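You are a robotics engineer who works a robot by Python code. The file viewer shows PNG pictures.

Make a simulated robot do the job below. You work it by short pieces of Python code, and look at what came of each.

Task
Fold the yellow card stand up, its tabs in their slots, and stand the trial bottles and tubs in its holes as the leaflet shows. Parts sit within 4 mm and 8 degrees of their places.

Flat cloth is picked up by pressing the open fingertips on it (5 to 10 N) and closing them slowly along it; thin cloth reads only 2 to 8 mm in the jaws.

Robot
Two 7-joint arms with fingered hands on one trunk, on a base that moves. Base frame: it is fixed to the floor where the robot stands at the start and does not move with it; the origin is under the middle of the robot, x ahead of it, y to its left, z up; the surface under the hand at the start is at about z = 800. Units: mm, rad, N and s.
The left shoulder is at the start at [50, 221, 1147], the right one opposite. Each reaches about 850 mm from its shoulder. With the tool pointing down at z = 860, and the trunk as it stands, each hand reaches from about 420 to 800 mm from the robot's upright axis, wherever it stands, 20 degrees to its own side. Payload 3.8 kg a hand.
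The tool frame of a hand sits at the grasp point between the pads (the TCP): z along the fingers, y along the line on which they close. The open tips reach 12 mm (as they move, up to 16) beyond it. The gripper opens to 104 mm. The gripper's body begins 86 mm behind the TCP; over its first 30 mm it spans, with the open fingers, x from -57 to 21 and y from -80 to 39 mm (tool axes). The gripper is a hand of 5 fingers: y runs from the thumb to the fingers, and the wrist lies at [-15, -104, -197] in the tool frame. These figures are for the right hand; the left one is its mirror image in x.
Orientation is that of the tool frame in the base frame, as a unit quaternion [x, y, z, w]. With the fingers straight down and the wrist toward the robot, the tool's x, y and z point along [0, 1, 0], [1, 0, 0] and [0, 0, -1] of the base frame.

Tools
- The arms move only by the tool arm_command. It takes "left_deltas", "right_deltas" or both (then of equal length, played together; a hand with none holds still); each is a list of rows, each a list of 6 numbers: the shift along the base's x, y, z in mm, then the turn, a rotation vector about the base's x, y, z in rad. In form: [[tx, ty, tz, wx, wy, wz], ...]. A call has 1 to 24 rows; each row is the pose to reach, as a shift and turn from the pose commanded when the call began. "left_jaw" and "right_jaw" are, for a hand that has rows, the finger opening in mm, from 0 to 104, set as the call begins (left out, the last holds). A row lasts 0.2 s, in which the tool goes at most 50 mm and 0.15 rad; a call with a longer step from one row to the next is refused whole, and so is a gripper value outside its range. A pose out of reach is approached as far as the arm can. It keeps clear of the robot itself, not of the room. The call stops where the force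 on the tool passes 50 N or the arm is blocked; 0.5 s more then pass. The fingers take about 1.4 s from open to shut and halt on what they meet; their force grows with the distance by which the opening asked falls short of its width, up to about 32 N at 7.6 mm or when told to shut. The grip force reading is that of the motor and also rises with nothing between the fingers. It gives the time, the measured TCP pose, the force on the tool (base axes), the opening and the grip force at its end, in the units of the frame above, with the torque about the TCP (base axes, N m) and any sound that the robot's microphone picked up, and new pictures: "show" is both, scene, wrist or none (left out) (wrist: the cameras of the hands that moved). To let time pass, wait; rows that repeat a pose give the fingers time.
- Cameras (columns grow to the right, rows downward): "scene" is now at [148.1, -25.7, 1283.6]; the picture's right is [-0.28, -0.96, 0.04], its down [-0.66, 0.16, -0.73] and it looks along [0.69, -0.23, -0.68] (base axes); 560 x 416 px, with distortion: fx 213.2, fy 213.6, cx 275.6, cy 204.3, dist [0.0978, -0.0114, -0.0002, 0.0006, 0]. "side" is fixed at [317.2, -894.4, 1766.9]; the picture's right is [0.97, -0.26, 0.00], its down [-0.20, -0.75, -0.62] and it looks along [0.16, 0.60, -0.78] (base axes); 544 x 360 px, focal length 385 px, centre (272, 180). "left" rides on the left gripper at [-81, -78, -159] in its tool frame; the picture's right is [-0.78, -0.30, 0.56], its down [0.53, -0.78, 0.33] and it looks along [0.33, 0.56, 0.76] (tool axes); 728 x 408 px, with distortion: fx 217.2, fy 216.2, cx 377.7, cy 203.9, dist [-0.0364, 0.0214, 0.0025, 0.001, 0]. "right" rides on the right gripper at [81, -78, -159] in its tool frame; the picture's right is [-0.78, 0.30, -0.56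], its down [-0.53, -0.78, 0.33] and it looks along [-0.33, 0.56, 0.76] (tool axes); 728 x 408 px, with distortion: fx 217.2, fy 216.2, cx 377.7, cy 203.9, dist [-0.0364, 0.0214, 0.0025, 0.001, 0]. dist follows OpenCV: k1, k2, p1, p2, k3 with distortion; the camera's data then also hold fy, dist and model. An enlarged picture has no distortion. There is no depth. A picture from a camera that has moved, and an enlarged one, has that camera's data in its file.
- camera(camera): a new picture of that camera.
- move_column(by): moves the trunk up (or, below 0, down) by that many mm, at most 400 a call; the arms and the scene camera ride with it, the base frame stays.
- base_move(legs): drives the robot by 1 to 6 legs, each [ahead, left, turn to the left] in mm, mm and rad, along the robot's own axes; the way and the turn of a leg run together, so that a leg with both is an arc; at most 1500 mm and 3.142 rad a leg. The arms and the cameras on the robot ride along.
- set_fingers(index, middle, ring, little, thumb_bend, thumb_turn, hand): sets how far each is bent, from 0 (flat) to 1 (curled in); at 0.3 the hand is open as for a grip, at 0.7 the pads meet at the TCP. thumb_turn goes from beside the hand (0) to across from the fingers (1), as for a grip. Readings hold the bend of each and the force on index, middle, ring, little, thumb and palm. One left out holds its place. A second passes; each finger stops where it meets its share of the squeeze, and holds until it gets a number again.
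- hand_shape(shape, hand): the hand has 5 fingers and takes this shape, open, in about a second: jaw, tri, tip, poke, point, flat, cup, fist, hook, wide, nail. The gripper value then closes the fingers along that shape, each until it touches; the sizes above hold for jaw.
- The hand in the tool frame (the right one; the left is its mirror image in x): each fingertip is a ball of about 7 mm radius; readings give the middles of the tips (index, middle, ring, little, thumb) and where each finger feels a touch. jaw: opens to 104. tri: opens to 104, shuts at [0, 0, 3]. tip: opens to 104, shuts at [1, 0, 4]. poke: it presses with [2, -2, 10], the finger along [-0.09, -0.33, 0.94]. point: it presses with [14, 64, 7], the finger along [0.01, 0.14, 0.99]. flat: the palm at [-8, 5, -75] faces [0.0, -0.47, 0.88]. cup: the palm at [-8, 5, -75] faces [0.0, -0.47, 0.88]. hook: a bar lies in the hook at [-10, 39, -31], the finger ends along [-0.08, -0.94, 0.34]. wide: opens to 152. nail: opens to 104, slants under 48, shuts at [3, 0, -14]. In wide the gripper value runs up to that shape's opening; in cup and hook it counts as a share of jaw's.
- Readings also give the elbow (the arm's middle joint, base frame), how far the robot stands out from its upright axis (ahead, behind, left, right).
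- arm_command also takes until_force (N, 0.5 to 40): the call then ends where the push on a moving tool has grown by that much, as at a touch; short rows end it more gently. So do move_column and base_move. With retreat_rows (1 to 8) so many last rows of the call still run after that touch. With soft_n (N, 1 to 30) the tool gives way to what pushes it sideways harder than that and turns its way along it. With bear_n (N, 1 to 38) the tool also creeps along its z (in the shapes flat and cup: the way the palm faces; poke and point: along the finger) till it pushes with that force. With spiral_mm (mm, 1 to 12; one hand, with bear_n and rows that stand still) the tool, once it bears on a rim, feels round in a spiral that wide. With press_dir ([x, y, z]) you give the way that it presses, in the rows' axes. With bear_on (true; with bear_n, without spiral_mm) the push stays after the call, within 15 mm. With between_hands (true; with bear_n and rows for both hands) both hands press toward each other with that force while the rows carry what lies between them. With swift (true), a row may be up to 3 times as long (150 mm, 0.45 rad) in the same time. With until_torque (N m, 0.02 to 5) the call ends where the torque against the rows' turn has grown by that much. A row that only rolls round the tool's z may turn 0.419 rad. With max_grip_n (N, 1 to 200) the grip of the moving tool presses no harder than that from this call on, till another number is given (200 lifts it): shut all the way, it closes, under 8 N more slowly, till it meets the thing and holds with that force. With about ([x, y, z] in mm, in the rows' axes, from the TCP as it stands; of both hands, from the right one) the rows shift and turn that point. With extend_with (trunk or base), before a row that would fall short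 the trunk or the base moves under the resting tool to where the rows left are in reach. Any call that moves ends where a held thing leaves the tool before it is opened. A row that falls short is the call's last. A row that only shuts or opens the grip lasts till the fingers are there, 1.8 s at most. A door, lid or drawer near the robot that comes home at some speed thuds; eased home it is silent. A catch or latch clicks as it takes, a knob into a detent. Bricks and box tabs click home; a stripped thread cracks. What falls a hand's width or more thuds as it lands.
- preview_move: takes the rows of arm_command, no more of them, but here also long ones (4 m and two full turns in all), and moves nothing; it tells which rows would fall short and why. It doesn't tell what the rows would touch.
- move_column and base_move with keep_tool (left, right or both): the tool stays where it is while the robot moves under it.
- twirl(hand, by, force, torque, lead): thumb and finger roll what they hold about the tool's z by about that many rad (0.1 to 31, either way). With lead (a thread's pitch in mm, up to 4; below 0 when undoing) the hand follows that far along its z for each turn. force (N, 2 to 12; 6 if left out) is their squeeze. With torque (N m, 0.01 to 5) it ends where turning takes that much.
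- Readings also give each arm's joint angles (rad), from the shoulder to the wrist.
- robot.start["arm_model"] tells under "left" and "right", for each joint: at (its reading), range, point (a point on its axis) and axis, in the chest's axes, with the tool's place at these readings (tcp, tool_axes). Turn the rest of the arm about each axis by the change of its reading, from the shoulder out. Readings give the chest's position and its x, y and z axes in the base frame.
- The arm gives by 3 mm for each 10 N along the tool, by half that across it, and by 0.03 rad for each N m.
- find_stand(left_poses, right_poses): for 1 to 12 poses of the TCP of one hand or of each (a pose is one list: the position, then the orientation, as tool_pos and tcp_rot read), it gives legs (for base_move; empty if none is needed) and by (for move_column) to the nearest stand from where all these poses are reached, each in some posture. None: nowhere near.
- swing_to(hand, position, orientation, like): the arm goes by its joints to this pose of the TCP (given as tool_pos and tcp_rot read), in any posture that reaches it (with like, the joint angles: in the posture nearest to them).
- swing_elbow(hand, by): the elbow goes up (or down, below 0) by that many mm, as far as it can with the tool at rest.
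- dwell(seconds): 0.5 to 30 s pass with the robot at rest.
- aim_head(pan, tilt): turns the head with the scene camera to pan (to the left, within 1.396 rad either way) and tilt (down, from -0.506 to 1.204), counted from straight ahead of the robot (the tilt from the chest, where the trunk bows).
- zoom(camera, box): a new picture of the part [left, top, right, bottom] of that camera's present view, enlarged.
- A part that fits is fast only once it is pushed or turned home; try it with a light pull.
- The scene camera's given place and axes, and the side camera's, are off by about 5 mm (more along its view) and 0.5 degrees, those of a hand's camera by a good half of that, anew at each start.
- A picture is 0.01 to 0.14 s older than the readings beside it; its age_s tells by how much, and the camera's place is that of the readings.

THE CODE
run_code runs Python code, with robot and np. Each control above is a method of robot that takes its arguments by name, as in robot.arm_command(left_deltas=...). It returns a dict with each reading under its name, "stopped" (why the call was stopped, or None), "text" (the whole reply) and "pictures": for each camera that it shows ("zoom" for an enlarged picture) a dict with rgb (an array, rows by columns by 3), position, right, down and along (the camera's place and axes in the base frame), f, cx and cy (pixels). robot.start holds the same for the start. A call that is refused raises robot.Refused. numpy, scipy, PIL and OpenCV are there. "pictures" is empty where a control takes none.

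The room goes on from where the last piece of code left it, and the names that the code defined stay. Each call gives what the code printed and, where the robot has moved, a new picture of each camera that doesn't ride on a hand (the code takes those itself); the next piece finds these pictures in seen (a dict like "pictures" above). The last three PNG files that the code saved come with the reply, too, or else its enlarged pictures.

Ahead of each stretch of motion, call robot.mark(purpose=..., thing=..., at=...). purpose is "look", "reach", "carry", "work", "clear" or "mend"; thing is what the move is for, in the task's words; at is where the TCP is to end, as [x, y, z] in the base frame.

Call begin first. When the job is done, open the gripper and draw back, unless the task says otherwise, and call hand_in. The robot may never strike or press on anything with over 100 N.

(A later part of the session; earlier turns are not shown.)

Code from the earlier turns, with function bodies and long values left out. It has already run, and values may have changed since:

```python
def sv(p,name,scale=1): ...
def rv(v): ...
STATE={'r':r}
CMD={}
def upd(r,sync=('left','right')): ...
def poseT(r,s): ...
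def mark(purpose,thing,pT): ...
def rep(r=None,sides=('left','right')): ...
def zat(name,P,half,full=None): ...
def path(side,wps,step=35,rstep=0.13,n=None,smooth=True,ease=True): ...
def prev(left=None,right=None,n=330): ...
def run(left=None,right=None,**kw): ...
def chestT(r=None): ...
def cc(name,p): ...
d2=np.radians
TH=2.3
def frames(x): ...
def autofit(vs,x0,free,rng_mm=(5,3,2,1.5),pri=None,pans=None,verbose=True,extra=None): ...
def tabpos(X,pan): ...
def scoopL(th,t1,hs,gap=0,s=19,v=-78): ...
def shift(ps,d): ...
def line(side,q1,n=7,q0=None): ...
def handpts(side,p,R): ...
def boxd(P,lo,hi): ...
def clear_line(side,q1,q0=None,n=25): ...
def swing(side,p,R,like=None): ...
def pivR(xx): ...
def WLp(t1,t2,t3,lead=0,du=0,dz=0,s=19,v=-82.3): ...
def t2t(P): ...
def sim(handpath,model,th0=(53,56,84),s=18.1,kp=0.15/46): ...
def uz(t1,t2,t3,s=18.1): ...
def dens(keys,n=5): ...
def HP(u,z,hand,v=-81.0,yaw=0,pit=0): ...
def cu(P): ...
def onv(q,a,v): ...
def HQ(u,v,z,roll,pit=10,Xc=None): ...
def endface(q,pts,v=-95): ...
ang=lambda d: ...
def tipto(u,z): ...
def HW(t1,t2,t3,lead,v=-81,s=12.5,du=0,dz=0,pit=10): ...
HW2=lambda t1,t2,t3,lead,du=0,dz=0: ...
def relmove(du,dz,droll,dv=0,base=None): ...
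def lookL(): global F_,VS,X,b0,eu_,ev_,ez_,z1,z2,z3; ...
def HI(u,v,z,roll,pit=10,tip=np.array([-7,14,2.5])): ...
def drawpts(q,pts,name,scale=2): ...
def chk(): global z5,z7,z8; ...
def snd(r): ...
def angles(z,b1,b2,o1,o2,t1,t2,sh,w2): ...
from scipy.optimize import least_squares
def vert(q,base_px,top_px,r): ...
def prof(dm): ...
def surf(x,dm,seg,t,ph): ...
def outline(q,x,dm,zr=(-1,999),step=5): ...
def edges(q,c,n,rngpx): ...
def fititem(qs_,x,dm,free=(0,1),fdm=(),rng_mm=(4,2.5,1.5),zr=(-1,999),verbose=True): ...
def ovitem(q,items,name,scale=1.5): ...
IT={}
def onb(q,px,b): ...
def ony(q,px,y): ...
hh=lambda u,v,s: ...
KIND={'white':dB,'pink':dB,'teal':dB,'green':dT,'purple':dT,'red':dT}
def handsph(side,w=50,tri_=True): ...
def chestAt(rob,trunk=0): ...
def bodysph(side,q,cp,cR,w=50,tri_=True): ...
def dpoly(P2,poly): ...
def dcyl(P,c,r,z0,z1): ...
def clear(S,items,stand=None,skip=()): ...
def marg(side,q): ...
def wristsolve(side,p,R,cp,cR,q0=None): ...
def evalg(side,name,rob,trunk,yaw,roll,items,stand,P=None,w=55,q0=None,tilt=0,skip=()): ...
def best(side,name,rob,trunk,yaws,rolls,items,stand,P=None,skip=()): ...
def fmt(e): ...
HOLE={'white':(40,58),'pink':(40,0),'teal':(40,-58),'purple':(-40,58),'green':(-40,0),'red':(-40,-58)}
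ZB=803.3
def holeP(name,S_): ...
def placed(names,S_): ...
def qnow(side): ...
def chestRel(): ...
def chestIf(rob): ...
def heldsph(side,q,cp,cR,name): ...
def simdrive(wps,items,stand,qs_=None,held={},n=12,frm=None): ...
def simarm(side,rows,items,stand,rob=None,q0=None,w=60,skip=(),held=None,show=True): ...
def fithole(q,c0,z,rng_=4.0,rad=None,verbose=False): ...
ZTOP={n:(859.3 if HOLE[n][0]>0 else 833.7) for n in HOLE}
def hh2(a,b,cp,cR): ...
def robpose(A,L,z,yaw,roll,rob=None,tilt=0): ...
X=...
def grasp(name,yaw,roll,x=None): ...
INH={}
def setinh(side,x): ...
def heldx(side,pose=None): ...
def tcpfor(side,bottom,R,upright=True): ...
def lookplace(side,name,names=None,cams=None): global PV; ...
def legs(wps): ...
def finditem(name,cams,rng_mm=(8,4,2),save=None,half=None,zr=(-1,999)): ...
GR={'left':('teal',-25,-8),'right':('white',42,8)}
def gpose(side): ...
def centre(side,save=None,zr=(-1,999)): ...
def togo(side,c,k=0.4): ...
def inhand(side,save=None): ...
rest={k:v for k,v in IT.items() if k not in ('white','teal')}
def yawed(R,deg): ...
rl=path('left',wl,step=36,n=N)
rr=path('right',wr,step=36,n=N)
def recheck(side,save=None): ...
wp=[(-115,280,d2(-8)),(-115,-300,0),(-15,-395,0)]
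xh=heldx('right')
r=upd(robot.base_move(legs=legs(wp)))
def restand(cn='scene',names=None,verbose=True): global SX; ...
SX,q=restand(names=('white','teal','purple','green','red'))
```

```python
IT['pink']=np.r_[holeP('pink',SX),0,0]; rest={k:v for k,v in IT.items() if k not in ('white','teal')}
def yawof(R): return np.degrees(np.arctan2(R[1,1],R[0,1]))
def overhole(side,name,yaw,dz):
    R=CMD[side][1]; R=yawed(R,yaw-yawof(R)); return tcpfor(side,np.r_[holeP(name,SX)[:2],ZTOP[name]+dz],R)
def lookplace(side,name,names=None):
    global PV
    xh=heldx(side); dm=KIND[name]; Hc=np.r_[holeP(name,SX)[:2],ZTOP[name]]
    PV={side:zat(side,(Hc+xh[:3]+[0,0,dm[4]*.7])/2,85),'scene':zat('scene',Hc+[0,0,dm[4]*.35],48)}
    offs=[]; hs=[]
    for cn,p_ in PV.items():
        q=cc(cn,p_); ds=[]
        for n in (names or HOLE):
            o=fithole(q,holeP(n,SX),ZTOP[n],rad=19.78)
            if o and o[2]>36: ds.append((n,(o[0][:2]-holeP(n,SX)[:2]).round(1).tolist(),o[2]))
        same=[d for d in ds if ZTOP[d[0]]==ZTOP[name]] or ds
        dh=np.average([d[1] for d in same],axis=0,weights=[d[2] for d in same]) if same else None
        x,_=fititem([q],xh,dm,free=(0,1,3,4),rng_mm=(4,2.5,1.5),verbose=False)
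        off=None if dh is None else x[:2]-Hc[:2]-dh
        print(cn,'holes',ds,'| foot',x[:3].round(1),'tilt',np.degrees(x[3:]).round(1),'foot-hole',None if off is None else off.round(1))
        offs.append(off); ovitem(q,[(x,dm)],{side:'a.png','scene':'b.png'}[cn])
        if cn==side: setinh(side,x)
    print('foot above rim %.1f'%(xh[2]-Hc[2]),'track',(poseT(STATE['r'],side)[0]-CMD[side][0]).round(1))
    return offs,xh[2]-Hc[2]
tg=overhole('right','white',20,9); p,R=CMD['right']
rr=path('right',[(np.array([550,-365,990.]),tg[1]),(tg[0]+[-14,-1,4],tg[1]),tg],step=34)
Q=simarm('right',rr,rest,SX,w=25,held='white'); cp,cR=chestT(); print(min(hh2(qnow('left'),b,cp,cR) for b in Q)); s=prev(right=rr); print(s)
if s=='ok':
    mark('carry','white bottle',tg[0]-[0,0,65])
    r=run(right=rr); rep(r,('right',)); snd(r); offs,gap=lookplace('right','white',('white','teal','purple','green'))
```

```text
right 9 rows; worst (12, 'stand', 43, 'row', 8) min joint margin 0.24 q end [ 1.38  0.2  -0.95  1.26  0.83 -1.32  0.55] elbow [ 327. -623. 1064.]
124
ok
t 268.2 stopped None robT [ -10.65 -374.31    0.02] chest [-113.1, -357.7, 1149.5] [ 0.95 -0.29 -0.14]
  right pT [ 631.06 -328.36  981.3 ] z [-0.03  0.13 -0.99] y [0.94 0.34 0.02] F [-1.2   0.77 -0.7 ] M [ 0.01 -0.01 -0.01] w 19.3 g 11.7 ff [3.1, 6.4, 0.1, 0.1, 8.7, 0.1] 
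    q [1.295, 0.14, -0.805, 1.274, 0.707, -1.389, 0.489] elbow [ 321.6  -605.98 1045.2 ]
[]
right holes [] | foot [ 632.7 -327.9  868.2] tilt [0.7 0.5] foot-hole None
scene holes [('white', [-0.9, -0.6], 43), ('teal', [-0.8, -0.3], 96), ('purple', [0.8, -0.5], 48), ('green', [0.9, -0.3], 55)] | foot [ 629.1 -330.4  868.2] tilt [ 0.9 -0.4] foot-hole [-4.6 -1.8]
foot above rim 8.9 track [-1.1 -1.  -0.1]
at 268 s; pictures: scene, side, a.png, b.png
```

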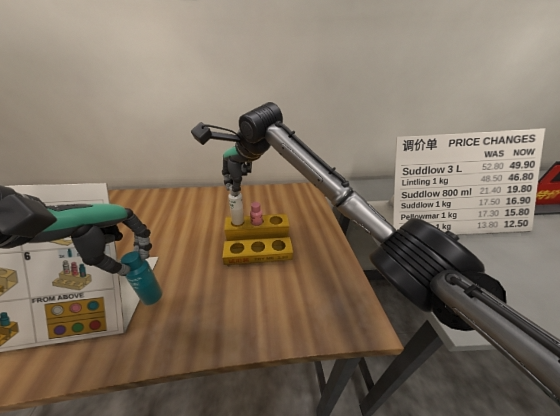

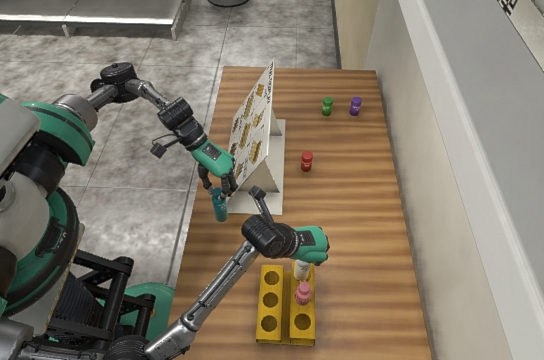

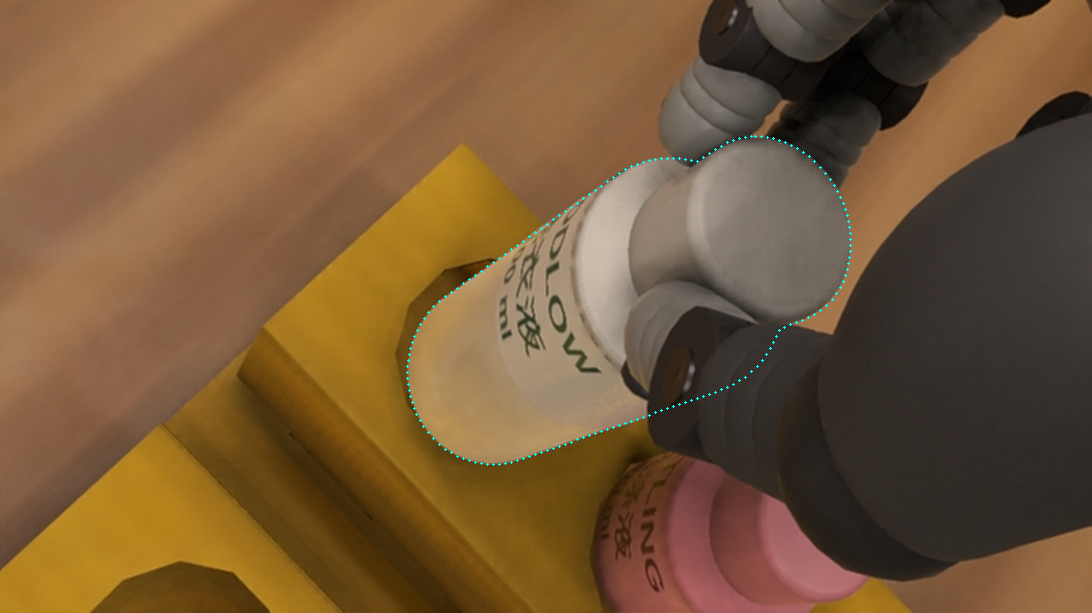

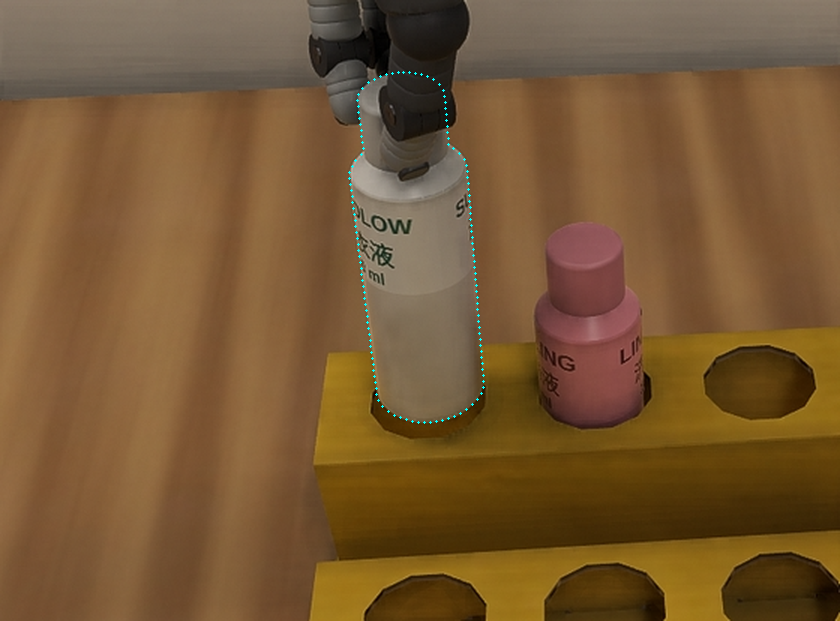

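```python
def alignq(cn,p_):
    # shift the camera so that the stand's tall/low top lies where the model has it
    Xm=X.copy(); Xm[:3]=SX
    Xf=autofit([(cn,p_)],Xm,[0,1],rng_mm=(5,3,2),pri=[8,8],pans=ALN,verbose=False)
    q=dict(cc(cn,p_)); q['position']=np.array(q['position'])-np.r_[Xf[:2]-SX[:2],0]; return q,Xf[:2]-SX[:2]
def lookplace(side,name):
    global PV,ALN
    xh=heldx(side); dm=KIND[name]; ALN=['T2'] if dm[4]>100 else ['L2']
    Xm=X.copy(); Xm[:3]=SX; o,d,n=frames(Xm)[0][ALN[0]]; zt=(o+28.1*d)[2]+TH/2
    Hc=np.r_[(o+28.1*d+HOLE[name][1]*frames(Xm)[1])[:2],zt]
    PV={side:zat(side,(Hc+xh[:3]+[0,0,dm[4]*.6])/2,95),'scene':zat('scene',Hc+[0,0,dm[4]*.3],48)}
    QQ=[]
    for cn,p_ in PV.items():
        q,sh=alignq(cn,p_); QQ.append(q); x,_=fititem([q],xh-np.r_[sh,0,0,0],dm,free=(0,1,3,4),rng_mm=(4,2.5,1.5),verbose=False)
        o_=fithole(q,Hc,zt,rng_=2.5,rad=19.78)
        print(cn,'shift',sh.round(1),'foot-hole',(x[:2]-Hc[:2]).round(1),'tilt',np.degrees(x[3:]).round(1),'own hole',None if o_ is None else ((o_[0][:2]-Hc[:2]).round(1).tolist(),o_[2]))
        if cn==side: x0=x
    x,_=fititem(QQ,x0,dm,free=(0,1,2,3,4),rng_mm=(3,2,1.5),verbose=False)
    for q,f in zip(QQ,('a.png','b.png')): ovitem(q,[(x,dm)],f)
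    print('joint foot-hole',(x[:3]-Hc).round(1),'tilt',np.degrees(x[3:]).round(1),'| model gap %.1f'%(xh[2]-zt),'track',(poseT(STATE['r'],side)[0]-CMD[side][0]).round(1))
    return x[:3]-Hc,x
off,xj=lookplace('right','white')
```

```text
right shift [3.3 2.3] foot-hole [-5.6 -2. ] tilt [0.7 0.6] own hole ([-0.3, 0.0], 35)
scene shift [-1.2 -0.8] foot-hole [-4.5 -1.5] tilt [ 0.9 -0.4] own hole ([0.2, 0.1], 44)
joint foot-hole [-5.7 -1.9  9.8] tilt [0.7 0.4] | model gap 9.1 track [-1.1 -1.  -0.1]
at 268 s; pictures: a.png, b.png
```

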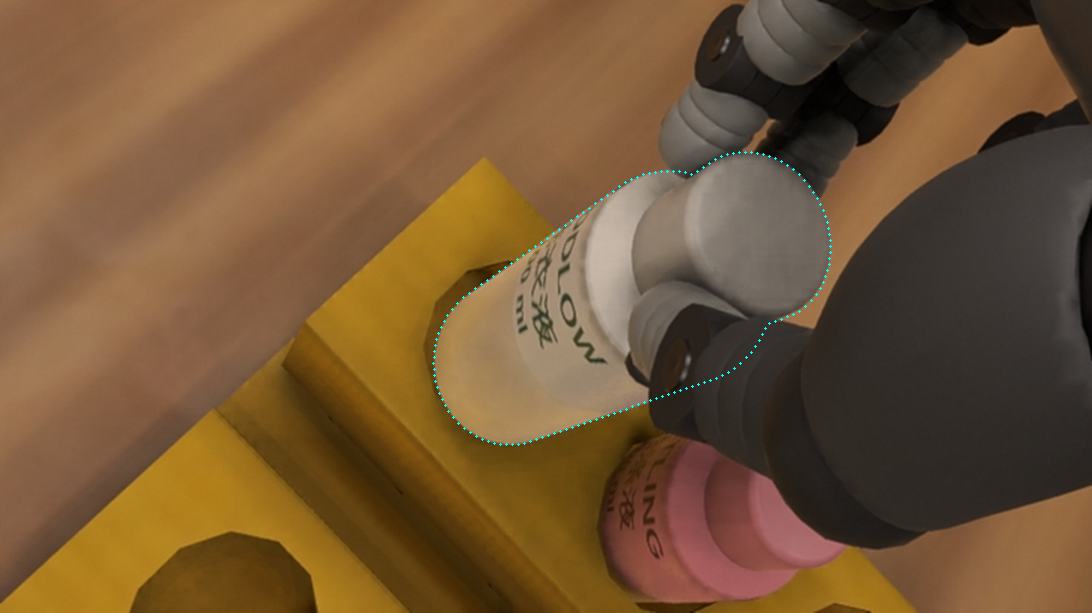

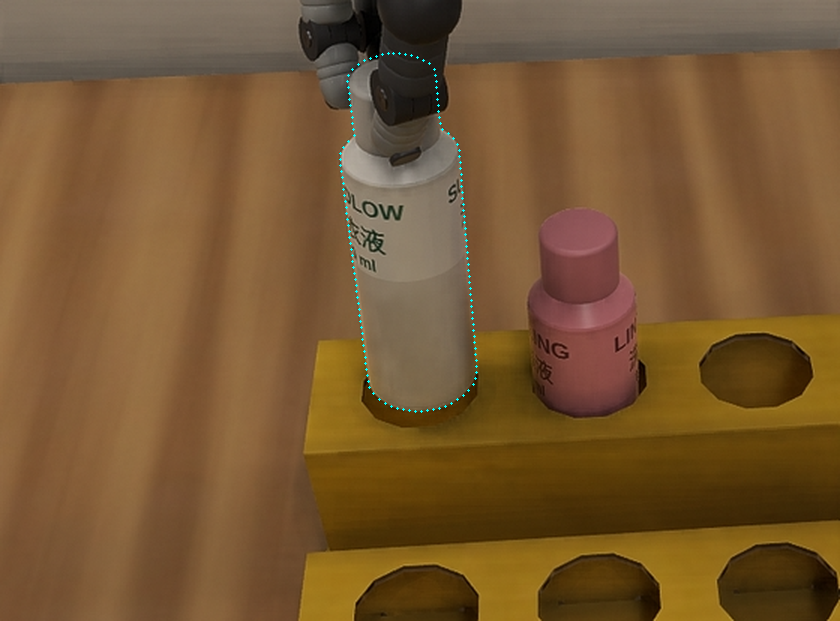

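```python
def nudge(side,off,gap=4):
    p,R=CMD[side]; tg=(p-np.r_[off[:2],off[2]-gap],R); r=run(**{side:path(side,[tg],n=2)}); print('F',r[side+'_contact_force'],r['stopped']); return r
r=nudge('right',off); off,xj=lookplace('right','white')
```

```text
F [0.0, 0.7, -1.2] None
right shift [1.5 1. ] foot-hole [2.1 1.3] tilt [0.8 0.8] own hole ([-0.5, -0.2], 52)
scene shift [-1.3 -0.8] foot-hole [3.9 2. ] tilt [ 1.2 -0.4] own hole ([0.2, 0.1], 57)
joint foot-hole [1.9 1.5 3.3] tilt [0.8 0.5] | model gap 2.2 track [ 0.2 -0.4 -1.2]
at 269 s; pictures: scene, side, a.png, b.png
```

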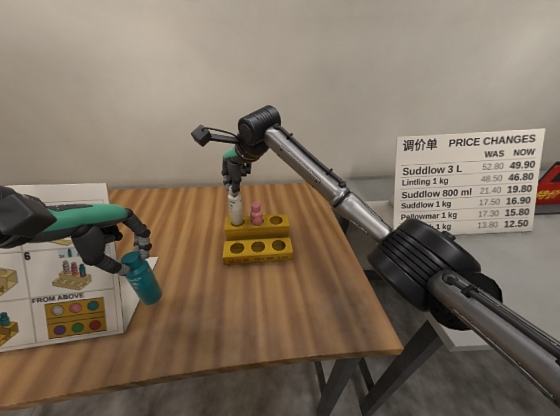

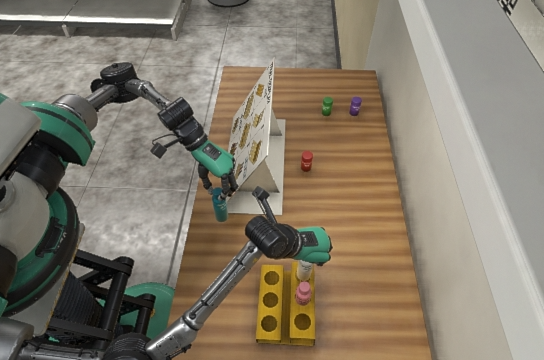

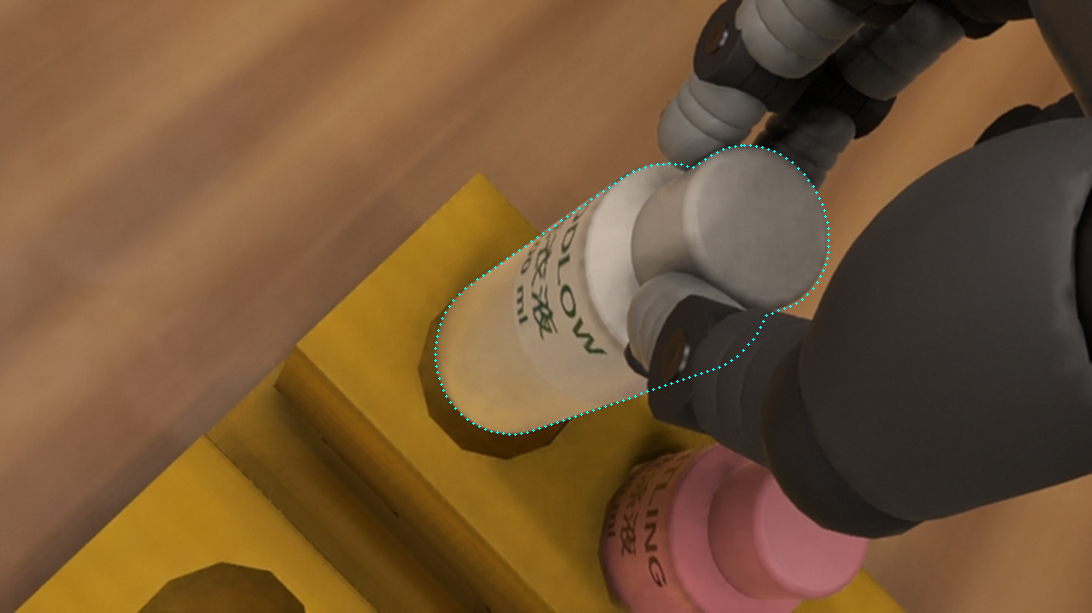

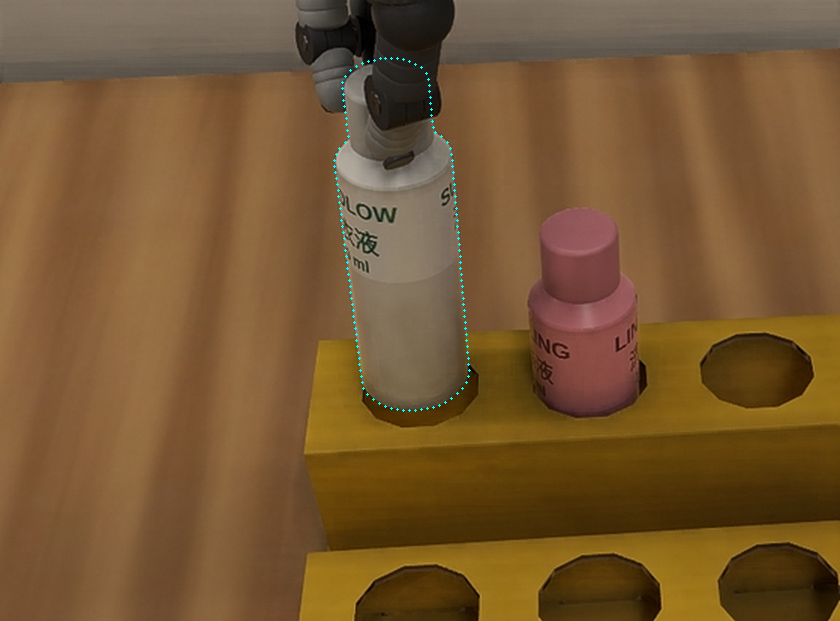

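```python
def insert(side,name,off,k=1.0):
    p,R=CMD[side]; d=-k*np.r_[off[:2],0]; depth=off[2]+ZTOP[name]-ZB
    zs=[0.5,off[2]+2,off[2]+8]+list(np.linspace(off[2]+8,depth-3,4 if depth>45 else 3)[1:])+[depth,depth+3]
    rows=[(p+d+[0,0,-z],R) for z in zs]; s=prev(**{side:rows})
    if s!='ok': print(s); return None
    z0=poseT(STATE['r'],side)[0][2]
    r=run(**{side:rows},until_force=2.5); rep(r,(side,)); snd(r); left_=depth-(z0-poseT(r,side)[0][2]); print('foot above base about %.1f'%left_)
    Hc=np.r_[holeP(name,SX)[:2],ZTOP[name]+15]; sv(zat('scene',Hc,48),'a.png',1.5); sv(zat(side,Hc,90),'b.png',1.5)
    return left_
left_=insert('right','white',off)
```

```text
STOPPED stopped in row 8 (right hand): the force on the tool changed by as much as was asked; the commanded pose now lies on the row's line, as far along as the tool got
t 272.4 stopped stopped in row 8 (right hand): the force on the tool changed by as much as was asked; the commanded pose now lies on the row's line, as far along as the tool got robT [ -10.65 -374.31    0.02] chest [-112.2, -357.8, 1150.0] [ 0.95 -0.29 -0.15]
  right pT [ 636.47 -327.87  916.1 ] z [-0.03  0.13 -0.99] y [0.94 0.34 0.01] F [ 0.25 -0.44 -0.1 ] M [-0.02  0.05  0.02] w 19.9 g 11.9 ff [2.8, 7.3, 0.0, 0.0, 8.9, 0.1] 
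    q [1.197, 0.141, -0.833, 1.239, 0.658, -1.269, 0.473] elbow [ 311.9 -608.5 1016.1]
[]
foot above base about 1.0
at 272 s; pictures: scene, side, a.png, b.png
```

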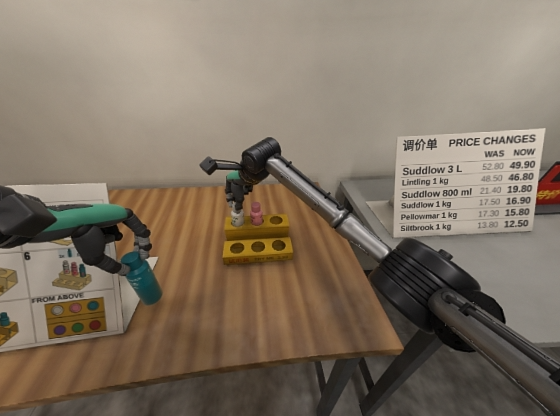

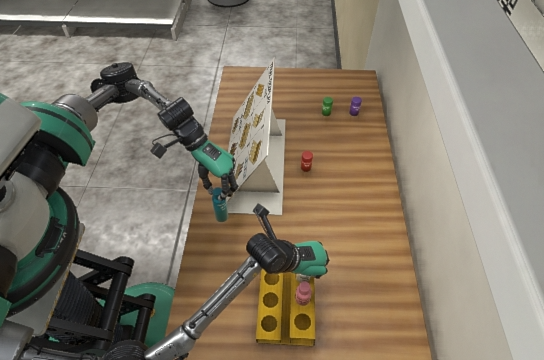

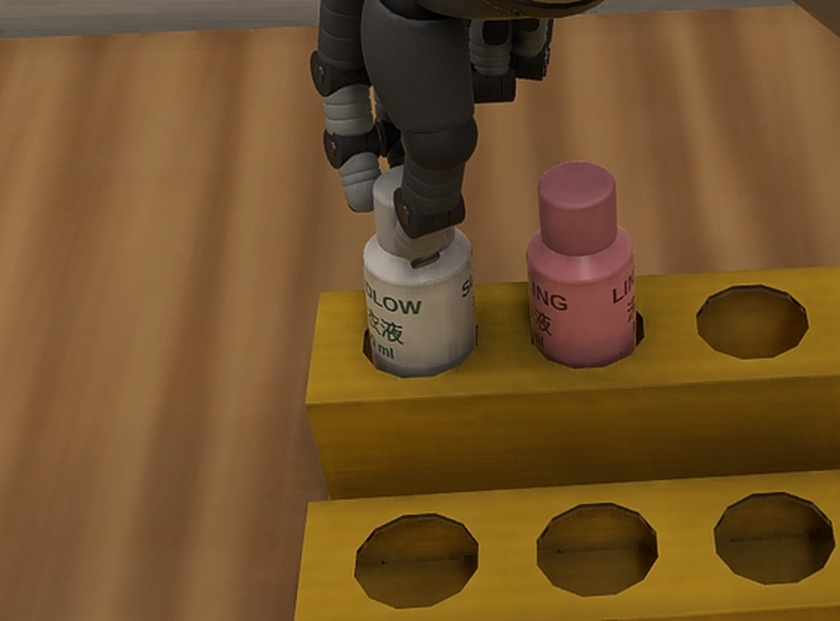

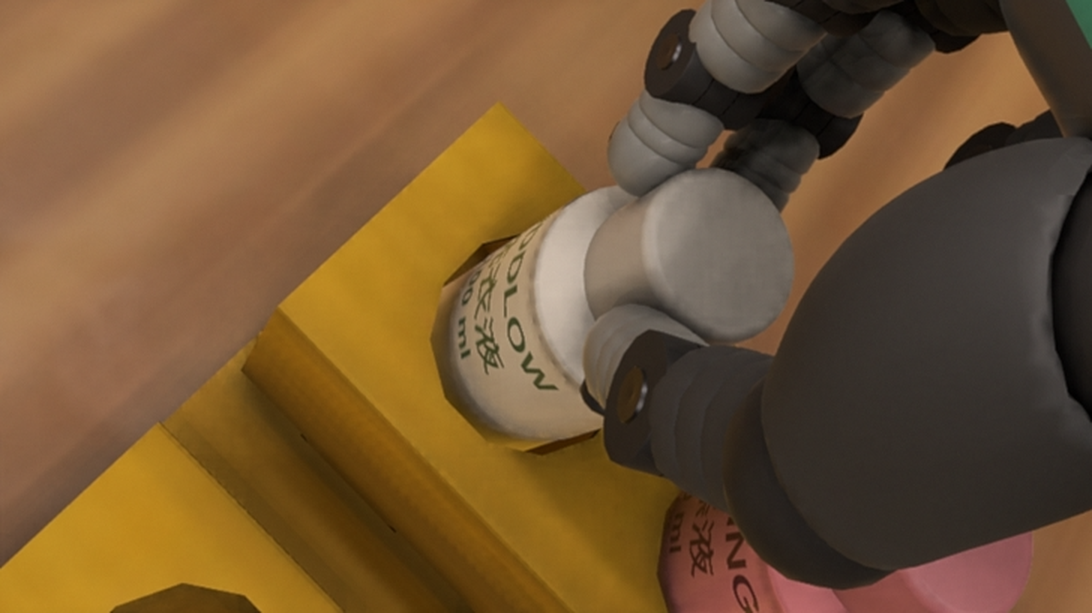

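```python
p,R=CMD['right']; TR=robpose(430,-230,1000,10,20); mark('clear','white bottle',TR[0])
r=run(right=[(p+[0,0,-1],R)]*2,right_jaw=48); print(r['right_width'],r['right_finger forces']); snd(r)
IT['white']=np.r_[holeP('white',SX),0,0]; rest={k:v for k,v in IT.items() if k!='teal'}
xl=recheck('left')
rr=path('right',[(p+[0,-3,36],R),(p+[-40,-60,72],R),TR],step=42)
tg=overhole('left','teal',-20,9)
rl=path('left',[(np.array([540,-385,990.]),tg[1]),(tg[0]+[-16,0,4],tg[1]),tg],step=38)
cp,cR=chestT()
for delay in (3,4,5,6):
    rl2=[CMD['left']]*delay+rl; rr2=rr+[rr[-1]]*(len(rl2)-len(rr))
    Q=simarm('left',rl2,rest,SX,w=25,held='teal',show=delay==3); QR=simarm('right',rr2,rest,SX,w=48,show=delay==3)
    print(delay,min(hh2(a,b,cp,cR) for a,b in zip(Q,QR)),prev(left=rl2,right=rr2))
```

```text
26.3 [0.1, 0.0, 0.1, 0.0, 0.1, 0.0]
[]
left teal model [ 410.2 -177.4  874.1] fit [ 411.  -177.2  874.1] tilt deg [-0.2  0.2] dims [ 18.1  13.   91.   97.  120. ] n 117 med|r| 0.06
left 13 rows; worst (11, 'stand', 43, 'row', 12) min joint margin 0.16 q end [ 1.47  0.11 -1.07  1.14  0.9  -1.25  0.57] elbow [ 326. -142. 1086.]
right 13 rows; worst (25, 'white', 4, 'row', 0) min joint margin 0.21 q end [ 0.14  1.37  0.19  2.3   1.47 -1.13  0.65] elbow [  82. -882. 1093.]
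3 102 ok
4 126 ok
5 126 ok
6 126 ok
at 274 s; pictures: scene, side, 1235_zoom.png
```

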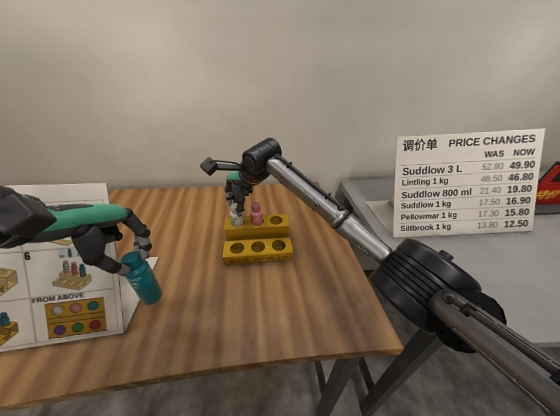

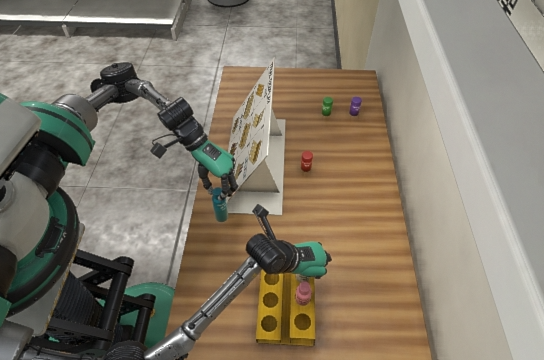

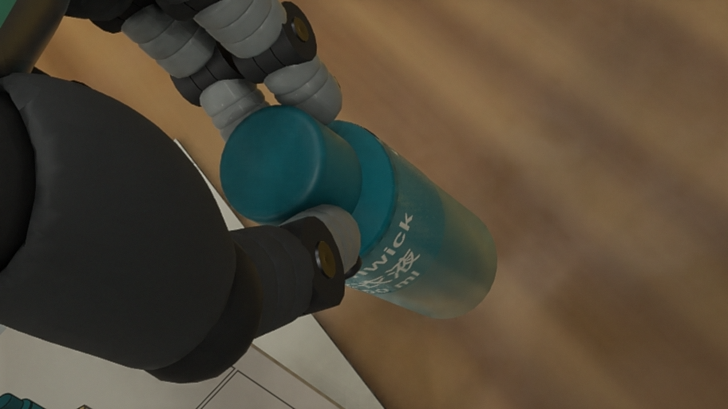

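```python
print({k:v for k,v in STATE['r'].items() if k.startswith('right')})
Hc=np.r_[holeP('white',SX)[:2],890]; sv(zat('scene',Hc,48),'a.png',1.5); sv(zat('right',Hc,90),'b.png',1.5)
```

```text
{'right_tool_pos': [502.9, -509.7, 916.5], 'right_tcp_rot': [0.693, 0.717, 0.052, -0.044], 'right_contact_force': [0.3, 0.8, -0.1], 'right_moment': [0.0, -0.01, 0.0], 'right_width': 26.3, 'right_grasp_force': 0.0, 'right_shape': 'tri', 'right_bend': [0.63, 0.59, 1.0, 1.0, 0.6, 1.0], 'right_finger forces': [0.1, 0.0, 0.1, 0.0, 0.1, 0.0], 'right_fingertips': [[9.1, 16.2, 2.7], [-10.8, 21.1, 3.6], [-24.6, -5.5, -66.2], [-37.1, -6.7, -71.4], [0.3, -21.7, 3.1]], 'right_joint angles': [1.194, 0.147, -0.833, 1.246, 0.658, -1.271, 0.475], 'right_elbow': [105.8, -677.3, 1016.7], "right joints allow a turn about the tool's z of": [1.396, -1.047]}
at 274 s; pictures: a.png, b.png
```

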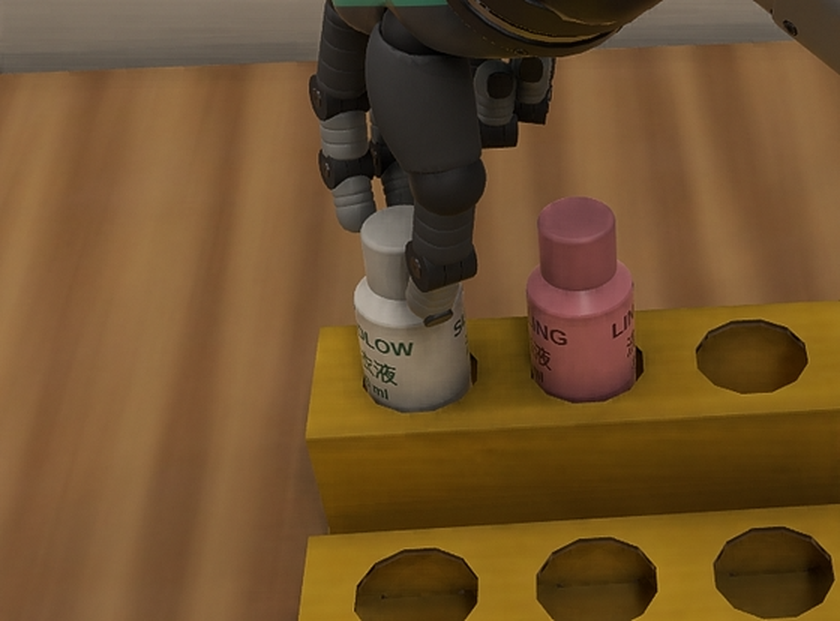

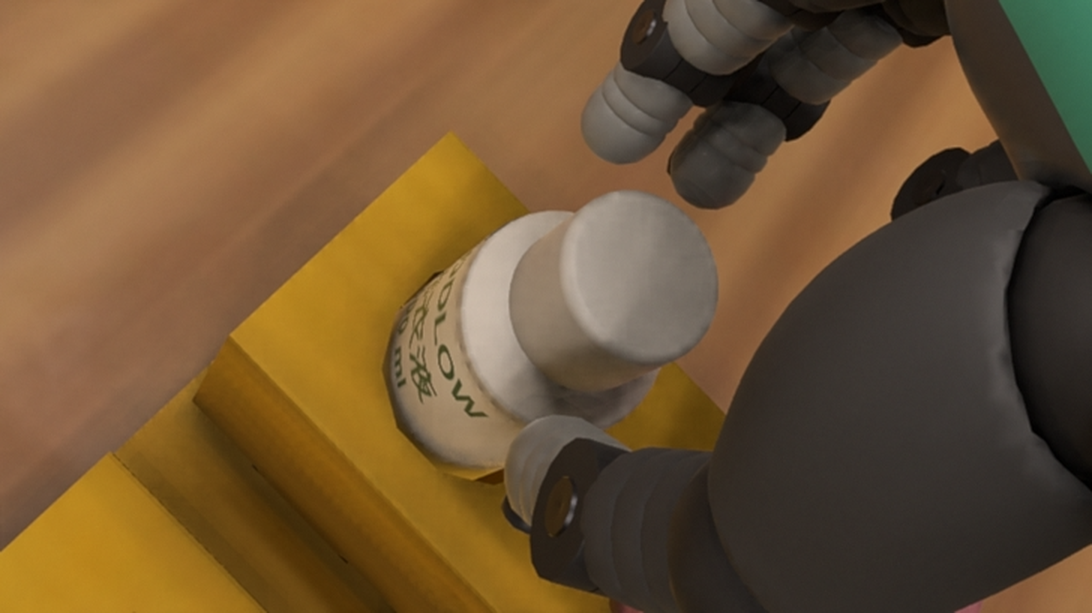

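```python
rl2=[CMD['left']]*3+rl
mark('carry','teal bottle',tg[0]-[0,0,65])
r=run(left=rl2,right=rr); rep(r); snd(r)
off,xj=lookplace('left','teal')
```

```text
t 277.4 stopped None robT [ -10.65 -374.31    0.02] chest [-112.2, -358.1, 1149.9] [ 0.95 -0.29 -0.15]
  left pT [ 635.57 -442.24  979.  ] z [-0.04 -0.13 -0.99] y [ 0.94 -0.34  0.  ] F [ 0.41 -0.6  -1.7 ] M [-0.02  0.   -0.02] w 18.8 g 12.3 ff [3.8, 5.9, 0.0, 0.1, 9.1, 0.0] 
    q [1.412, 0.061, -0.948, 1.119, 0.806, -1.3, 0.517] elbow [ 321.65 -153.41 1075.  ]
  right pT [ 424.98 -597.63  999.7 ] z [-0.07  0.33 -0.94] y [0.98 0.2  0.  ] F [-0.19 -0.06 -0.2 ] M [-0.02  0.02  0.01] w 47.5 g 0.2 ff [0.0, 0.0, 0.1, 0.1, 0.0, 0.0] 
    q [0.326, 0.958, 0.168, 2.295, 1.272, -1.501, 0.564] elbow [ 108.6  -836.48  987.1 ]
[]
left shift [ 0.9 -3.1] foot-hole [1.9 3.4] tilt [-0.6  0. ] own hole ([-0.3, 0.0], 58)
scene shift [-1.1 -0.3] foot-hole [4.2 3. ] tilt [-1.1 -0.7] own hole ([0.3, -0.2], 65)
joint foot-hole [2.  3.4 8.3] tilt [-0.7  0.1] | model gap 8.5 track [ 1.4  1.  -0.7]
at 277 s; pictures: scene, side, a.png, b.png
```

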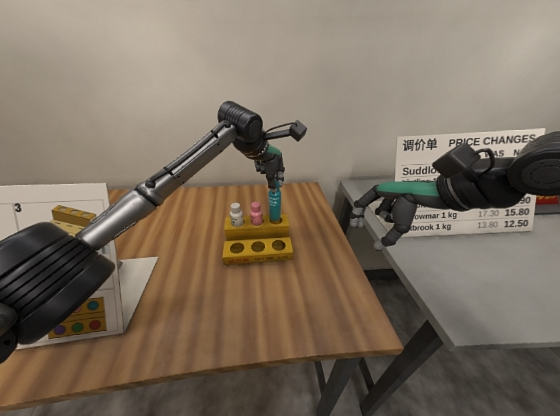

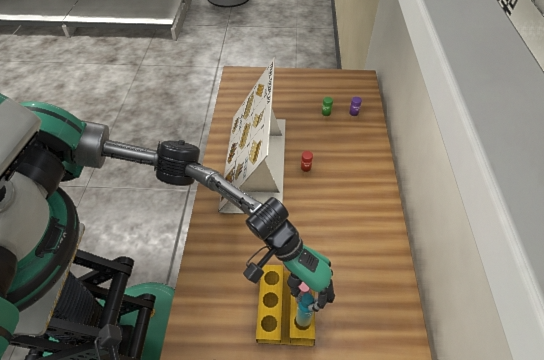

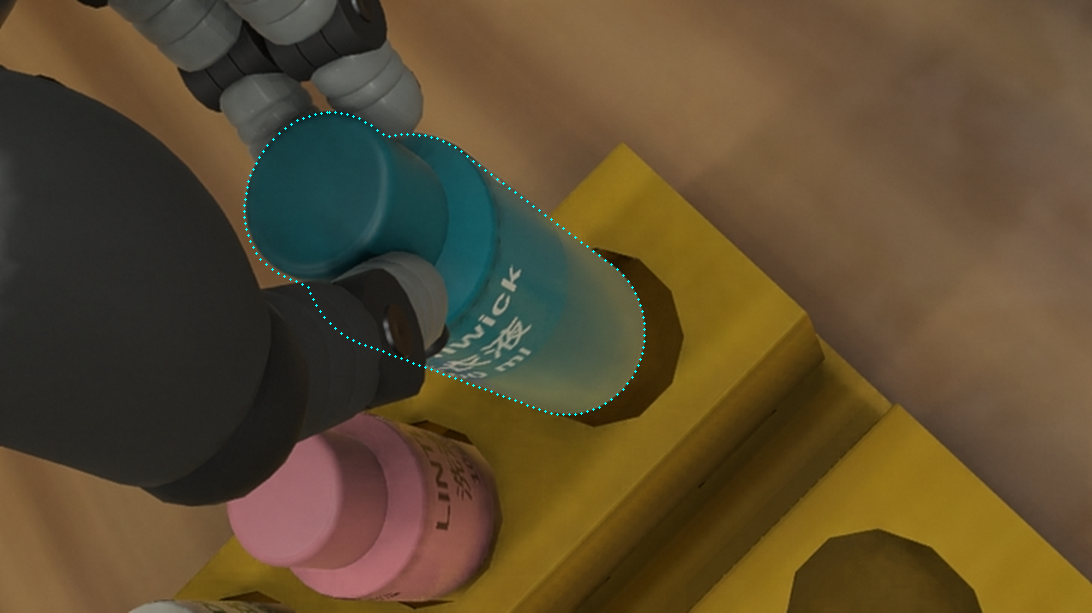

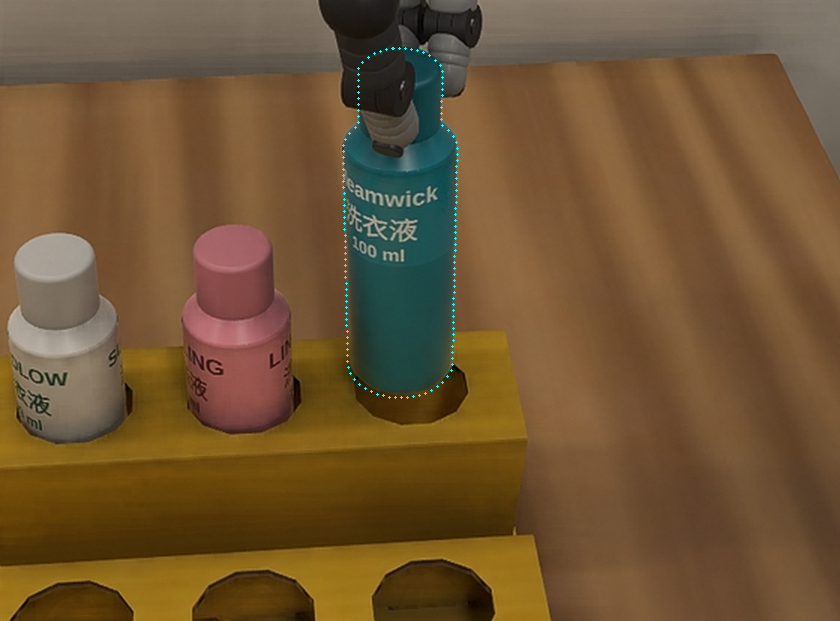

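```python
r=nudge('left',off*[0.75,0.75,1]); off,xj=lookplace('left','teal')
```

```text
F [0.1, -0.7, -0.7] None
left shift [ 0.7 -2.2] foot-hole [-0.1 -2.3] tilt [-1.4 -0.7] own hole ([-0.4, -0.1], 59)
scene shift [-1.1 -0.2] foot-hole [ 0.6 -2.4] tilt [-2.3 -1.2] own hole ([0.3, -0.3], 66)
joint foot-hole [ 0.7 -2.1  2.1] tilt [-1.7  0.3] | model gap 5.8 track [0.1 0.7 1. ]
at 278 s; pictures: scene, side, a.png, b.png
```

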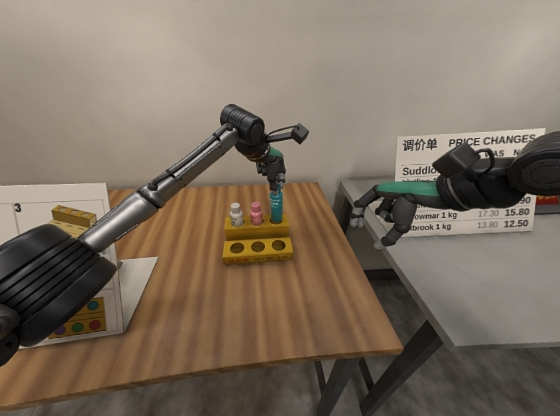

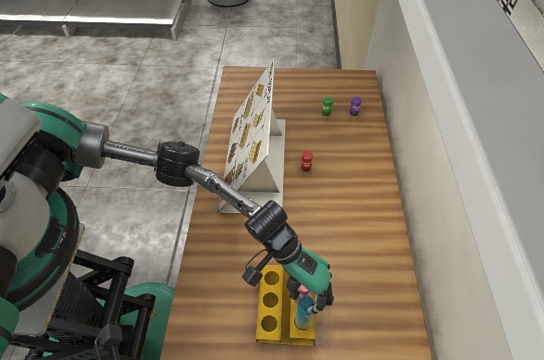

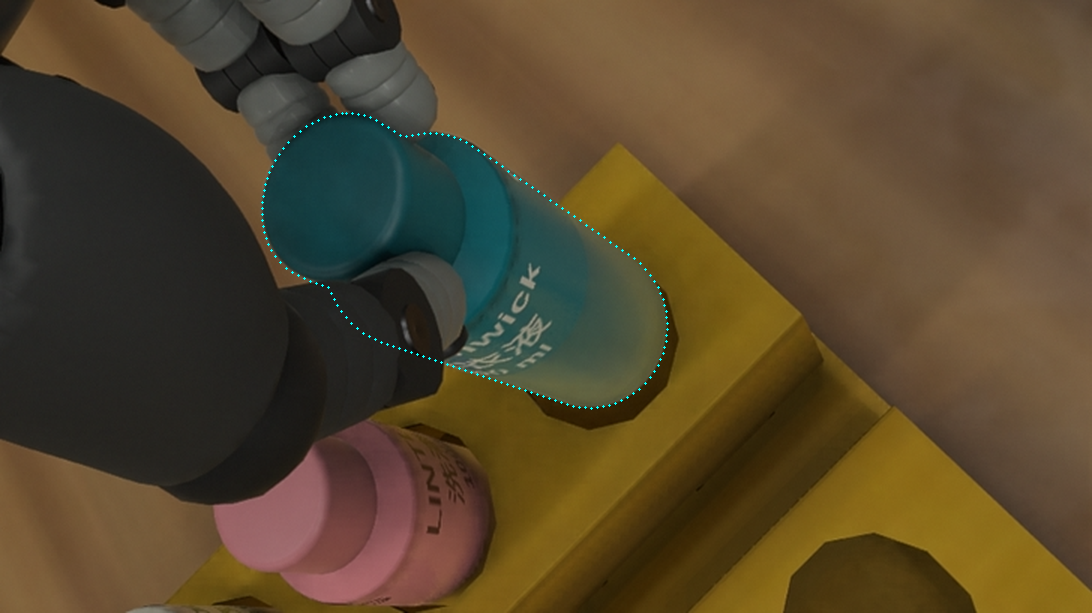

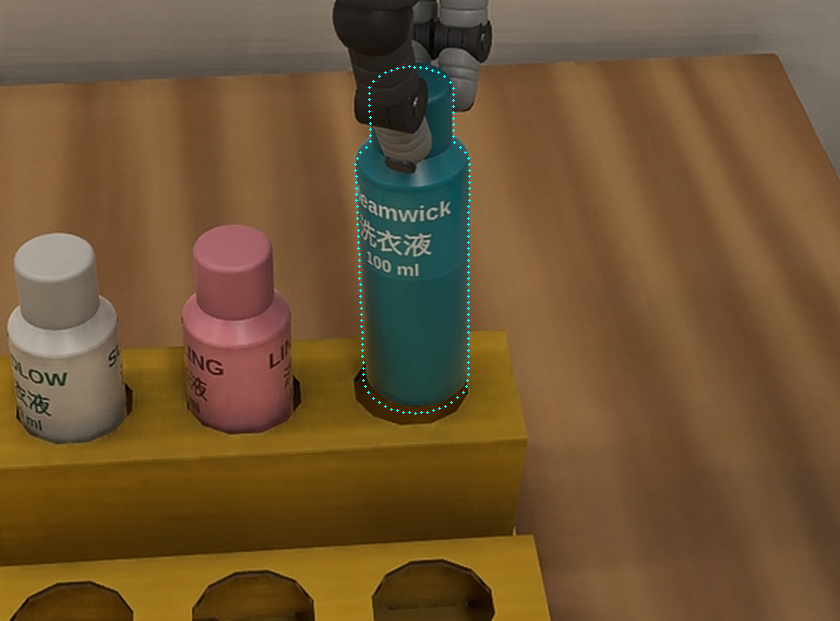

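```python
left_=insert('left','teal',np.array([0.2,-2.3,5.0]),k=0.6)
```

```text
STOPPED stopped in row 8 (left hand): the force on the tool changed by as much as was asked; the commanded pose now lies on the row's line, as far along as the tool got
t 281.9 stopped stopped in row 8 (left hand): the force on the tool changed by as much as was asked; the commanded pose now lies on the row's line, as far along as the tool got robT [ -10.56 -374.28    0.02] chest [-112.3, -358.1, 1150.3] [ 0.95 -0.29 -0.14]
  left pT [ 635.96 -444.11  915.4 ] z [-0.04 -0.13 -0.99] y [ 0.94 -0.34  0.  ] F [0.16 0.16 0.  ] M [-0.01  0.02  0.01] w 20.0 g 11.3 ff [4.7, 6.9, 0.0, 0.0, 10.3, 0.0] 
    q [1.312, 0.079, -1.004, 1.122, 0.763, -1.192, 0.532] elbow [ 315.87 -148.88 1044.2 ]
[]
foot above base about 0.1
at 282 s; pictures: scene, side, a.png, b.png
```

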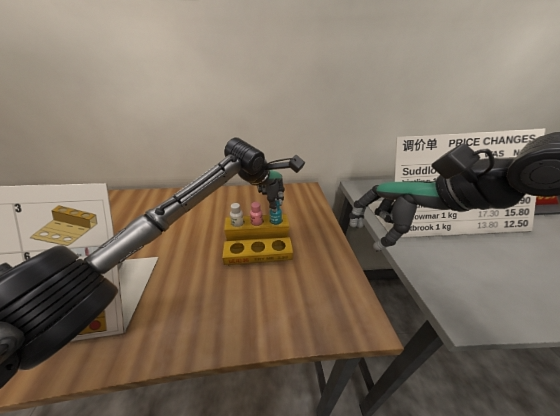

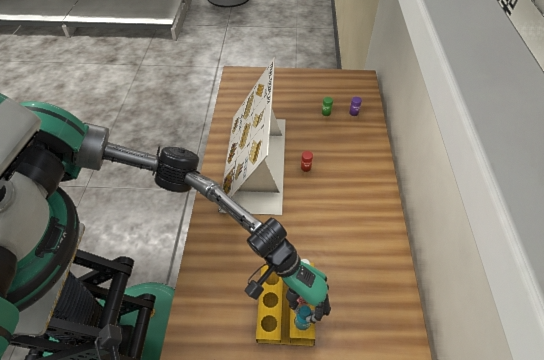

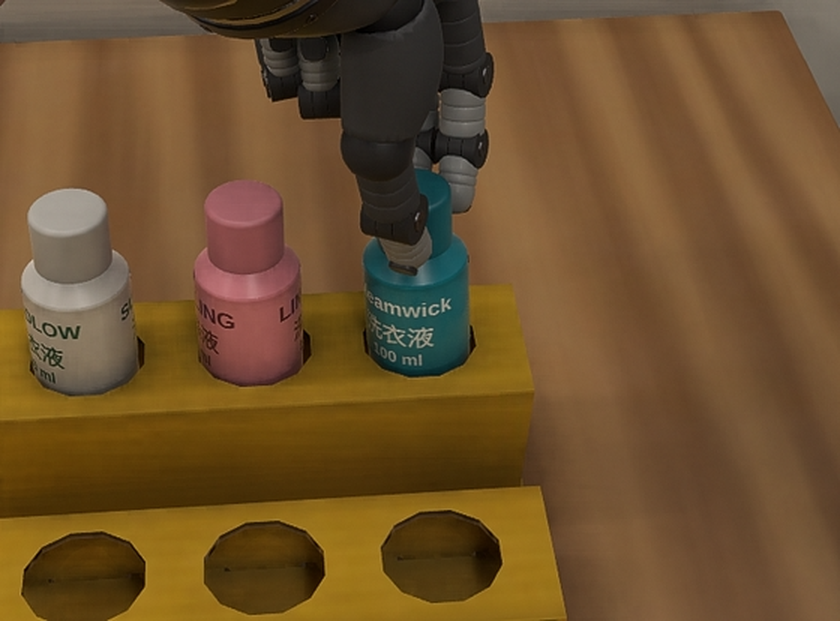

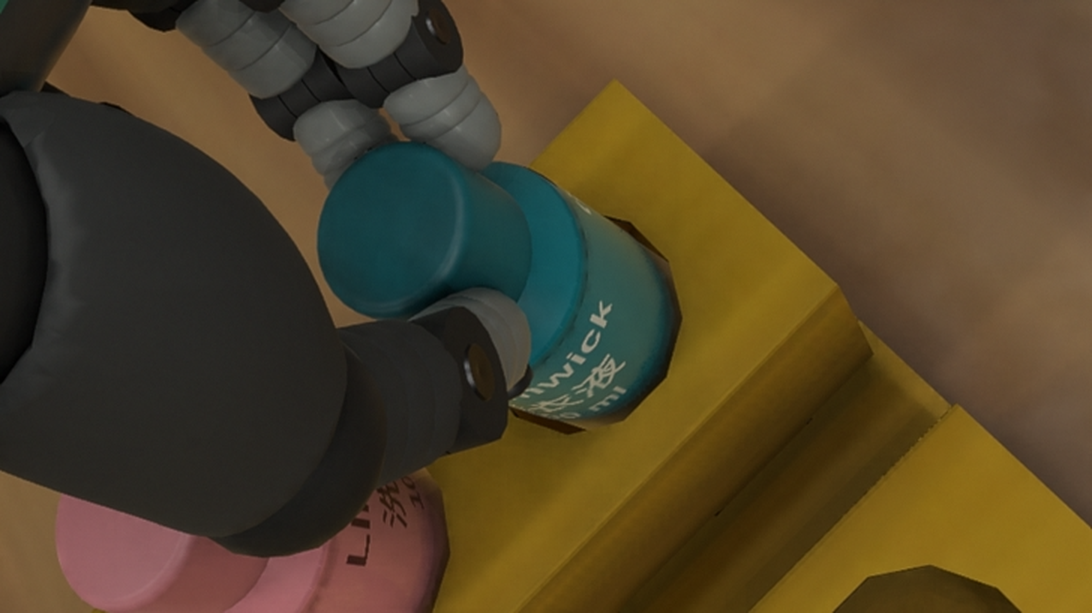

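```python
p,R=CMD['left']; TLr=(430,215,1005,-20,-25); TL=robpose(*TLr); mark('clear','teal bottle',TL[0])
r=run(left=[(p,R)],left_jaw=48); print(r['left_width'],r['left_finger forces']); snd(r)
IT['teal']=np.r_[holeP('teal',SX),0,0]
rl=path('left',[(p+[0,3,36],R),(p+[-50,50,72],R),TL],step=42); simarm('left',rl,IT,SX,w=48); s=prev(left=rl); print(s)
if s=='ok' and r['left_width']>40:
    r=run(left=rl); rep(r); snd(r)
    pr,Rr=poseT(r,'right'); hz=zat('scene',pr-40*Rr[:,2],50); sv(hz,'a.png',2)
    sv(zat('scene',np.r_[SX[:2],850],55),'b.png',1.5); sv(zat('side',np.r_[SX[:2],850],62),'c.png',1.5)
    print(r['right_fingertips'])
```

```text
47.4 [0.1, 0.0, 0.0, 0.0, 0.1, 0.0]
[]
left 10 rows; worst (26, 'teal', 4, 'row', 0) min joint margin 0.31 q end [ 0.57  1.58 -0.32  2.2   1.83 -0.91  0.37] elbow [  61.  139. 1150.]
ok
  off left [-0.95 -4.27  0.2 ] 0.004814673297077855
t 286.5 stopped None robT [ -10.65 -374.31    0.02] chest [-114.0, -357.9, 1149.2] [ 0.95 -0.29 -0.14]
  left pT [ 413.17 -153.22 1005.2 ] z [-0.13 -0.4  -0.91] y [ 0.95 -0.32  0.  ] F [-0.47  0.48 -0.2 ] M [-0.   -0.03 -0.01] w 47.8 g 0.0 ff [0.1, 0.1, 0.0, 0.1, 0.1, 0.1] 
    q [0.295, 1.335, 0.052, 2.215, 1.662, -1.122, 0.433] elbow [  71.23  131.24 1084.  ]
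  right pT [ 424.41 -597.49 1000.  ] z [-0.07  0.33 -0.94] y [0.98 0.2  0.  ] F [ 0.34 -0.41 -1.  ] M [0.01 0.01 0.  ] w 47.5 g 0.0 ff [0.0, 0.0, 0.1, 0.0, 0.0, 0.1] 
    q [0.326, 0.958, 0.168, 2.295, 1.274, -1.503, 0.564] elbow [ 110.24 -836.68  987.2 ]
[]
[[8.7, 32.0, 3.8], [-9.4, 31.1, 3.6], [-24.5, -7.7, -54.5], [-36.2, -8.4, -61.7], [0.2, -31.7, 3.6]]
at 287 s; pictures: scene, side, a.png, b.png, c.png
```

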